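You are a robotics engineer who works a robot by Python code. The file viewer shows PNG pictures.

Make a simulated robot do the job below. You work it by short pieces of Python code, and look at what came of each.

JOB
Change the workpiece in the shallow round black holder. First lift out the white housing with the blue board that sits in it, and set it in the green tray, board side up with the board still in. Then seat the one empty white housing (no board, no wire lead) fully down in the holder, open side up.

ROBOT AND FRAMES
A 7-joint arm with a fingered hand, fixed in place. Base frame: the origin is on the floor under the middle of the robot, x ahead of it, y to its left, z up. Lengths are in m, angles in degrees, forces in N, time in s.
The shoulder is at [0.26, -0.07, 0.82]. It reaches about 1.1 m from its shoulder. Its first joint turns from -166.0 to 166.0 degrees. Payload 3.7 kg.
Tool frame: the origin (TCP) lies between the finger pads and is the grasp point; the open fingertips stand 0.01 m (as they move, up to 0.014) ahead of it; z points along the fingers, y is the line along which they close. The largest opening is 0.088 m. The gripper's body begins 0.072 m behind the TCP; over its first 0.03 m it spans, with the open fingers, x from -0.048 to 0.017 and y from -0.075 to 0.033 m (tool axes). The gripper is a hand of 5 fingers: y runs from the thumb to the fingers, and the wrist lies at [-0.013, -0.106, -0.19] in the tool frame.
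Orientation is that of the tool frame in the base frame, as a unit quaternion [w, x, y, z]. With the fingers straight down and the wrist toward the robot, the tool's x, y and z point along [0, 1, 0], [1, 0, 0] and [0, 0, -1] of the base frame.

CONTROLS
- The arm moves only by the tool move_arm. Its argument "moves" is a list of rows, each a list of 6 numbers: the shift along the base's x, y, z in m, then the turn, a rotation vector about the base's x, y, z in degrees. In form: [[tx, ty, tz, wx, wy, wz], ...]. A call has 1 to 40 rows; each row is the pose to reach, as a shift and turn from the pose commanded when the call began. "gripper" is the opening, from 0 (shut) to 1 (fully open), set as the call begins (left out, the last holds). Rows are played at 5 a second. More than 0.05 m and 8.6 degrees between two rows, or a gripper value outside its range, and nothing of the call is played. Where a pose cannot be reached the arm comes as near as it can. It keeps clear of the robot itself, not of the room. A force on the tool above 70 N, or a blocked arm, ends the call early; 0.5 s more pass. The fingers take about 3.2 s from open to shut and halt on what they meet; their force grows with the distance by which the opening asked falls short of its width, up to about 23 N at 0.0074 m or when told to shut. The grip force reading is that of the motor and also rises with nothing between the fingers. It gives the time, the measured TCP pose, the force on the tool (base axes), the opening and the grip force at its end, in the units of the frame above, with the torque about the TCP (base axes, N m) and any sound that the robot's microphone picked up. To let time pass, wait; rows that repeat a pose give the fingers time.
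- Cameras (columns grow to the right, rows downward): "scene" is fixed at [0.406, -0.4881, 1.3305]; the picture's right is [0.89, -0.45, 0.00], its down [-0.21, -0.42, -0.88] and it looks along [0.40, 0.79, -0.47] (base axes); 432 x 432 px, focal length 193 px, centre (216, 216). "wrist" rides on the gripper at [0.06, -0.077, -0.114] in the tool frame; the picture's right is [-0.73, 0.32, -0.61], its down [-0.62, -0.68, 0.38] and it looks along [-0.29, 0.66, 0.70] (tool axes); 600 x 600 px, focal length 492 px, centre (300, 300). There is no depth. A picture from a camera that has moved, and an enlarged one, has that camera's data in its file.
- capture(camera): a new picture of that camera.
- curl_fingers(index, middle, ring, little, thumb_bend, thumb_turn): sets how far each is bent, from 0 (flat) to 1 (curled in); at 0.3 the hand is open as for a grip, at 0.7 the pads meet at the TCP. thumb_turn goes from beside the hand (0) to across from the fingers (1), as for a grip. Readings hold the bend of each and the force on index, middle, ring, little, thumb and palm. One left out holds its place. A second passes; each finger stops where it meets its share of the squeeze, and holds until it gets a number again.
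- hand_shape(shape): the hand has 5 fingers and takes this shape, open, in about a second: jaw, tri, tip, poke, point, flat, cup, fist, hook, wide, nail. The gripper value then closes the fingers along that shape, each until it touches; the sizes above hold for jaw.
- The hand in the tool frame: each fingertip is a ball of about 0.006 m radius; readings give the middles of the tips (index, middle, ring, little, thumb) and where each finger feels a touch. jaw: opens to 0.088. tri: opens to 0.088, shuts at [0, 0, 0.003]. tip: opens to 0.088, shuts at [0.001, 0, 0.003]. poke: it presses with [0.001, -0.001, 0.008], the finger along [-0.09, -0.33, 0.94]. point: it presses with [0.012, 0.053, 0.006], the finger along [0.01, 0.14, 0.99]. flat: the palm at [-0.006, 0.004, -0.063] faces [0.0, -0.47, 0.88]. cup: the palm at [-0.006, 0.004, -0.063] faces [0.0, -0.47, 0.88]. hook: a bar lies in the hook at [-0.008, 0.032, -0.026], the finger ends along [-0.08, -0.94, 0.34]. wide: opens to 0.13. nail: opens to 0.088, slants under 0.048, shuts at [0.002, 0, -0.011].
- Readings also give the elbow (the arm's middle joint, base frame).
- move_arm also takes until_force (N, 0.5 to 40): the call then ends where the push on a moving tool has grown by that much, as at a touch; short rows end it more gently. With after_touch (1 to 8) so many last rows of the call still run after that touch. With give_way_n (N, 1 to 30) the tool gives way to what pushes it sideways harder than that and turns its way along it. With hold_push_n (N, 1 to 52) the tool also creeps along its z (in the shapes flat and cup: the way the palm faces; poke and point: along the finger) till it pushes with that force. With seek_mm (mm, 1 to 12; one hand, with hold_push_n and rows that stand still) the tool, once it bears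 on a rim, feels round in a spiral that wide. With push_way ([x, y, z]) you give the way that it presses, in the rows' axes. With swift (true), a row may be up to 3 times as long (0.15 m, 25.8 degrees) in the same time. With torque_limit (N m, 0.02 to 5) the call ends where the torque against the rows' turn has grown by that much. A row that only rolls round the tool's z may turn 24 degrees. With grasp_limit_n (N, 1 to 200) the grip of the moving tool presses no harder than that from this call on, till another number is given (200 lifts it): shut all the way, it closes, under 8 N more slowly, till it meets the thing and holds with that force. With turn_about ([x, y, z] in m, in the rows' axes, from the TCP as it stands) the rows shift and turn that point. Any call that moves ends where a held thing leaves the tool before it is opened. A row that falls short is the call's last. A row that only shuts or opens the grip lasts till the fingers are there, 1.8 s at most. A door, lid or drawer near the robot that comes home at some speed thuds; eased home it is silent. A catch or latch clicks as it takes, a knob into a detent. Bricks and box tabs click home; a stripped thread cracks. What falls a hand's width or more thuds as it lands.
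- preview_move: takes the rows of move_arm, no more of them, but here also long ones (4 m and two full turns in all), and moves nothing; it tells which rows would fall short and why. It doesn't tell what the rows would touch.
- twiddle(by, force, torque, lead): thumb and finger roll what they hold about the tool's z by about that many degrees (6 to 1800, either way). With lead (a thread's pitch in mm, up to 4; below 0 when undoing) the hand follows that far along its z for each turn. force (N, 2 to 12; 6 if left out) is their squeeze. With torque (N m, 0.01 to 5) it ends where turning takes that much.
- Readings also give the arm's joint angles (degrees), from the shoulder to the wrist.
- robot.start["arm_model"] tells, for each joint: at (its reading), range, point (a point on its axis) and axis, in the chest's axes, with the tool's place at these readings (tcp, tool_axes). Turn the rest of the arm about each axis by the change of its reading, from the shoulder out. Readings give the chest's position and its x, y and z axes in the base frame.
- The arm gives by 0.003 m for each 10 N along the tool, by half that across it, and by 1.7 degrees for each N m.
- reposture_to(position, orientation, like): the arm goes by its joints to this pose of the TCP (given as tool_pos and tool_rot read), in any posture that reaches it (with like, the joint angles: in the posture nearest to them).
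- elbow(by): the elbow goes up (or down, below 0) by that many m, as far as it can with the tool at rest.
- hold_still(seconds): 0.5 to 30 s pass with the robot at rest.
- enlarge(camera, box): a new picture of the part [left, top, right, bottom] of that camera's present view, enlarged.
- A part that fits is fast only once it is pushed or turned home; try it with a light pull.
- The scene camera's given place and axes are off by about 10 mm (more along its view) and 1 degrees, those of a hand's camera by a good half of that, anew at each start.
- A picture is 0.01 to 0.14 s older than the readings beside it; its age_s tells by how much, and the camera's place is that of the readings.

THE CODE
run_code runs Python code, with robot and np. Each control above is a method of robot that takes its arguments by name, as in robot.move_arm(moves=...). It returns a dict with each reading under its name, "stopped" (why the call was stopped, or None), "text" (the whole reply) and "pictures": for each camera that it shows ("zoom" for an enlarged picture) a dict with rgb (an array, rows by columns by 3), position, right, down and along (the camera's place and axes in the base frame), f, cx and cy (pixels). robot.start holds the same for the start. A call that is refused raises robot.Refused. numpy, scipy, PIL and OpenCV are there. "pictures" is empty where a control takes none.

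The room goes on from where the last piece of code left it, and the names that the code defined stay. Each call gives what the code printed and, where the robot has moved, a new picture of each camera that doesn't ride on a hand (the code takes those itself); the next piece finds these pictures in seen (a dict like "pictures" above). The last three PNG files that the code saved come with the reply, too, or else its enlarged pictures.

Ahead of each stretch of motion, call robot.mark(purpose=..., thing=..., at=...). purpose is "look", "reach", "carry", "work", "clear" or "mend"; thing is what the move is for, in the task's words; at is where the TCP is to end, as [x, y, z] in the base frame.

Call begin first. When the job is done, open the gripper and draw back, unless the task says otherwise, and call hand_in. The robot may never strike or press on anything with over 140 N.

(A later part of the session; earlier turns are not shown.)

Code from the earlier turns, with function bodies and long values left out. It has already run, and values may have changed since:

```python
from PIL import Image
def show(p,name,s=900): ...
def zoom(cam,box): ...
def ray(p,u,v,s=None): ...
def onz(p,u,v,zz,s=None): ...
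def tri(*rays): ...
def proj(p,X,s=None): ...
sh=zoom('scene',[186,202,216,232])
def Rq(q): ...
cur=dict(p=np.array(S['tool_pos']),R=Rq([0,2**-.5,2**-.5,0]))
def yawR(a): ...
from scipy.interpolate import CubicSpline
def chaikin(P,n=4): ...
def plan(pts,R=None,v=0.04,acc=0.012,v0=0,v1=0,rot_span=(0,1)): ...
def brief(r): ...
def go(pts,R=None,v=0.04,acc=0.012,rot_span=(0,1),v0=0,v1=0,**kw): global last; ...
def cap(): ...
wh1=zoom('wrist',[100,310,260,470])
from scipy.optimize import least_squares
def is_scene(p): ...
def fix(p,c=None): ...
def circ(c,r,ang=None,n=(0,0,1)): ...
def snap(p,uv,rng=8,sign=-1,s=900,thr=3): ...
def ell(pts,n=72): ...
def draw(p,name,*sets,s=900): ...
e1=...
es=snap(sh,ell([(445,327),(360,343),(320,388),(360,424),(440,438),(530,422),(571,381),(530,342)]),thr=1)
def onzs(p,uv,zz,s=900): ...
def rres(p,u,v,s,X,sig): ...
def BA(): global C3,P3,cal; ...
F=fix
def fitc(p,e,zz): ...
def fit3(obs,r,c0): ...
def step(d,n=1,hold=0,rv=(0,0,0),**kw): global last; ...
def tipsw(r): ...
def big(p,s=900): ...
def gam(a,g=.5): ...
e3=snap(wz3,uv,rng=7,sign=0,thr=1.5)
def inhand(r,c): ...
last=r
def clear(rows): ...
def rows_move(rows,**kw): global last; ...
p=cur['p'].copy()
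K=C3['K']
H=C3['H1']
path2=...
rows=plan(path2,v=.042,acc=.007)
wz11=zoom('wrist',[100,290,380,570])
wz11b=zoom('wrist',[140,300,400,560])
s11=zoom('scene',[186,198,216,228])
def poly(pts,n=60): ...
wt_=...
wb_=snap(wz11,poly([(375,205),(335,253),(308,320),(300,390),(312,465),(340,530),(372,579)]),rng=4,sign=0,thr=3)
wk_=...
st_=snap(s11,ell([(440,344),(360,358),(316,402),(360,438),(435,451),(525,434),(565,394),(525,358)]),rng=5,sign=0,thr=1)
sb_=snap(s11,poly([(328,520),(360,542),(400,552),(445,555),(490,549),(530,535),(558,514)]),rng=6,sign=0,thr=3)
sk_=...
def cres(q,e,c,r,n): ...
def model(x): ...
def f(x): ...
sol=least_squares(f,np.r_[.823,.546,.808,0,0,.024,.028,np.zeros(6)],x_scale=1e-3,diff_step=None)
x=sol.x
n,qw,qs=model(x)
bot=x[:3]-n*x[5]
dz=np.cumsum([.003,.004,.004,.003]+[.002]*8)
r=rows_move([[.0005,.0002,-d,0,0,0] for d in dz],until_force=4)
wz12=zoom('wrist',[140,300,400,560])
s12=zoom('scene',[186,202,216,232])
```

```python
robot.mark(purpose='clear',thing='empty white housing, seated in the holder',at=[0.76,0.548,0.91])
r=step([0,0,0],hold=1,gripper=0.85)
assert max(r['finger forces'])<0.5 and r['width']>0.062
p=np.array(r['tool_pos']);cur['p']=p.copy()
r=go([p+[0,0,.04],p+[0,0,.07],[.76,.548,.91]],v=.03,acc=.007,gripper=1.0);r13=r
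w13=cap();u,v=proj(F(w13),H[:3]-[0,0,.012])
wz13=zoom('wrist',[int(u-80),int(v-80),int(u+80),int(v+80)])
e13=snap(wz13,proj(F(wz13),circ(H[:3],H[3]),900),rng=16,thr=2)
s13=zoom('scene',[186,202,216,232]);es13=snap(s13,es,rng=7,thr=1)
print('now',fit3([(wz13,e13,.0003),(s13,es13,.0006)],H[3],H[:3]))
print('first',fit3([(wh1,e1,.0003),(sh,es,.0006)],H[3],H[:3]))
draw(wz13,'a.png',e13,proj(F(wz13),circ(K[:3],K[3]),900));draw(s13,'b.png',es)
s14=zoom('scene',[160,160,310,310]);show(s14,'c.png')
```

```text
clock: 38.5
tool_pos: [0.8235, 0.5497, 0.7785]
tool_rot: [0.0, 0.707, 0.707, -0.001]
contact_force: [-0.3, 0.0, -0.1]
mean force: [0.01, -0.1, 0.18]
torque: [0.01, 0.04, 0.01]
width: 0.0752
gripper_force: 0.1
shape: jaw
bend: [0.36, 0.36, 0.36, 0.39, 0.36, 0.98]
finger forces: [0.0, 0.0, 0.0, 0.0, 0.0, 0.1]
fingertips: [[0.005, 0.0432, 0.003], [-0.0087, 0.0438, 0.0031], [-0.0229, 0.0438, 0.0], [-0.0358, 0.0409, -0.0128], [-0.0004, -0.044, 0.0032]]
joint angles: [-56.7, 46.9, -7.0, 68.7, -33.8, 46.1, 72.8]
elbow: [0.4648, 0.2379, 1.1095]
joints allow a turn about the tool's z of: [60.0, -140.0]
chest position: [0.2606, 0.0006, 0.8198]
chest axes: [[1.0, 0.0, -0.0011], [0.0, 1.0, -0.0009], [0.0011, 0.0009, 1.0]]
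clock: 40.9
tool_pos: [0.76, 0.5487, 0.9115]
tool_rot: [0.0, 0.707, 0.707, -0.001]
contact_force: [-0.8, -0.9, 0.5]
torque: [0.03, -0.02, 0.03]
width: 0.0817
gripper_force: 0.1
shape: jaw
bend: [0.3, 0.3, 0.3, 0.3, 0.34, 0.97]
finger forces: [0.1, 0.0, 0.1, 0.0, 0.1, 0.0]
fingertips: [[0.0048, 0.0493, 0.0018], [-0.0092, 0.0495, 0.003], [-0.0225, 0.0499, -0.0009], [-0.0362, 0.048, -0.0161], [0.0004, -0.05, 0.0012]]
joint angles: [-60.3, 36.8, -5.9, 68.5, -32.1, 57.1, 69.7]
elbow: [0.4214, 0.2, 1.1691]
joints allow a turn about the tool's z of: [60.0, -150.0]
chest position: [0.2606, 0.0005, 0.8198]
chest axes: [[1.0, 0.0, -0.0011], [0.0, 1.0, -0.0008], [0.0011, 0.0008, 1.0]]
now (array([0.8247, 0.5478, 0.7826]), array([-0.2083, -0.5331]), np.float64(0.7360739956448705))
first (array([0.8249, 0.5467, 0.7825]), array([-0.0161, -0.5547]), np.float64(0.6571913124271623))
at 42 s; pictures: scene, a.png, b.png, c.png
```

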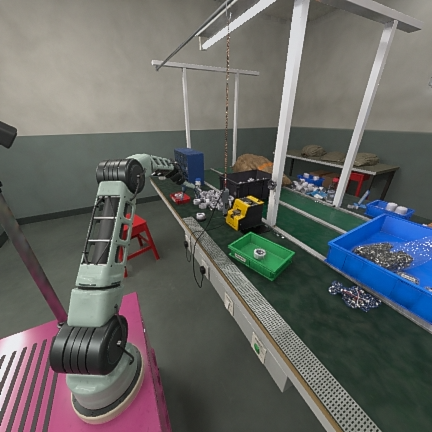

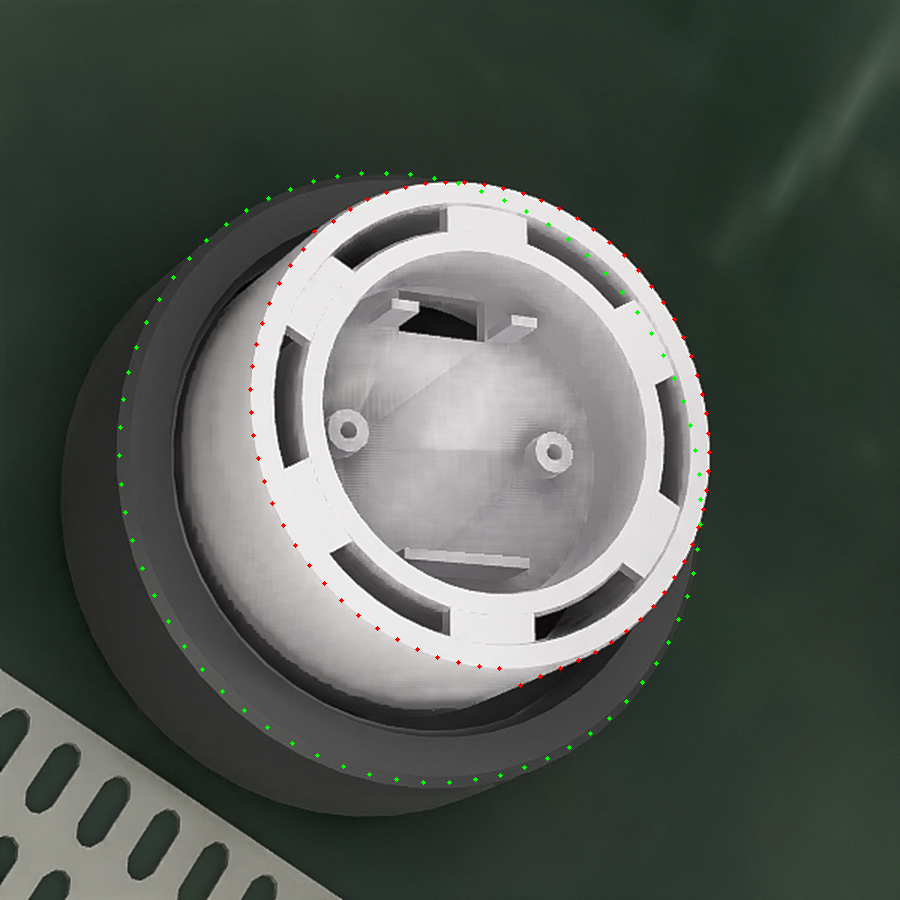

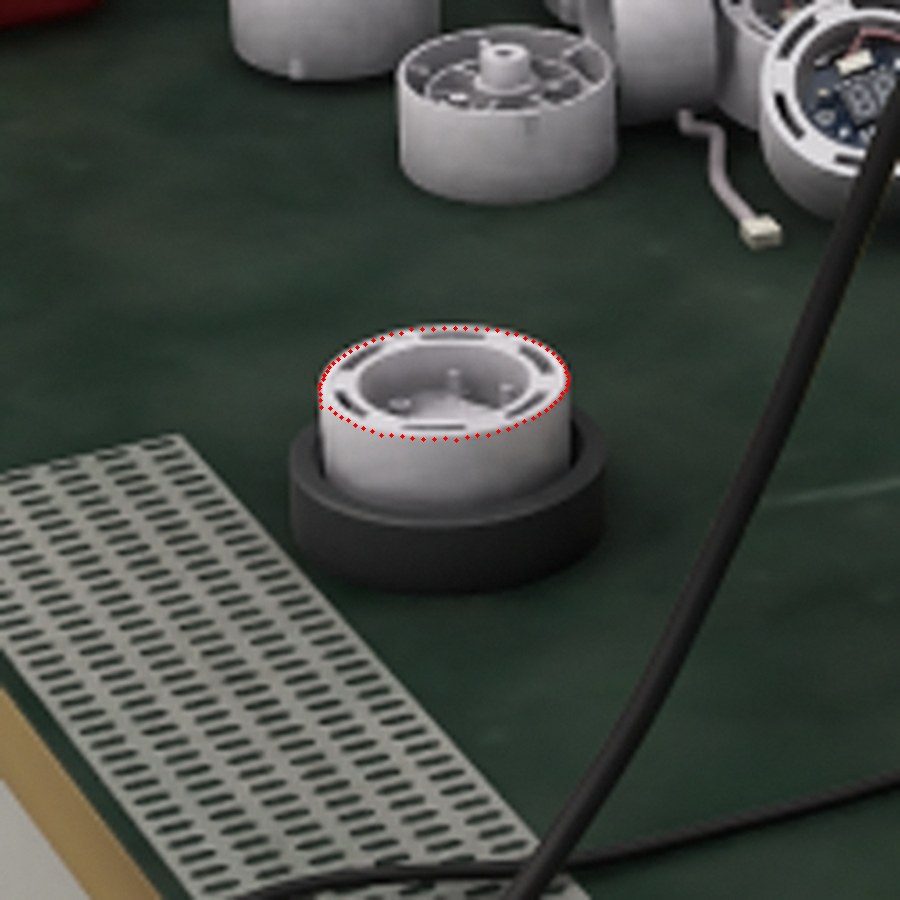

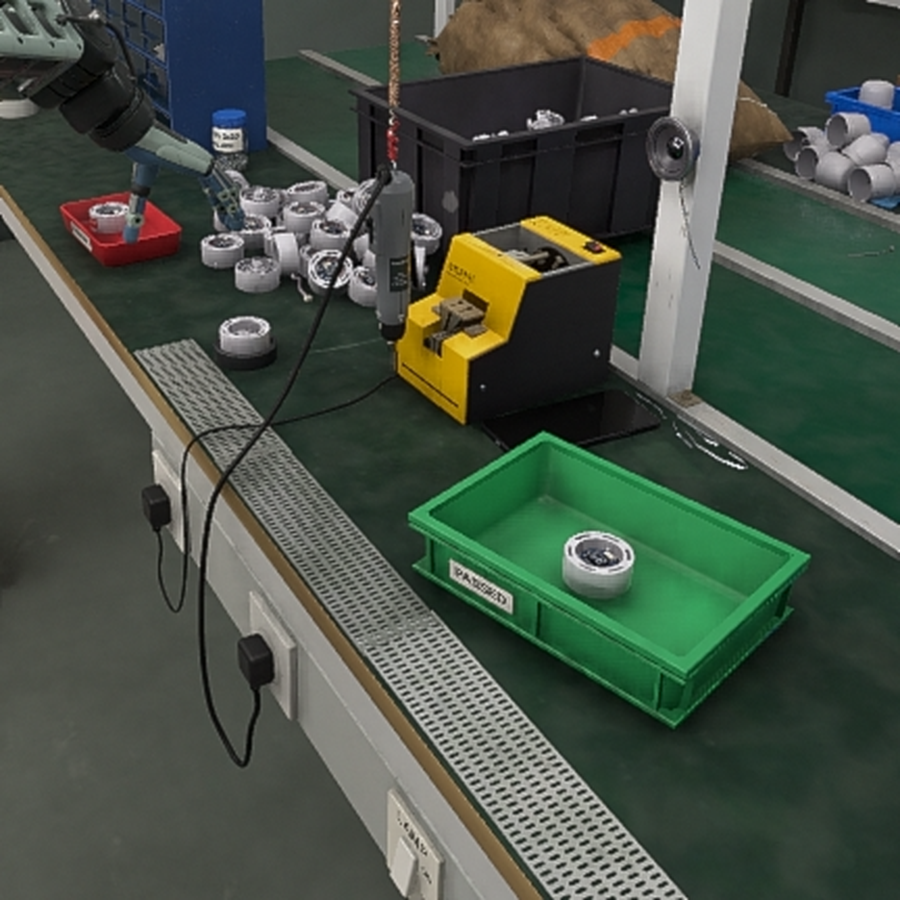

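Request:
hand_in()

```text
Handed in.
```

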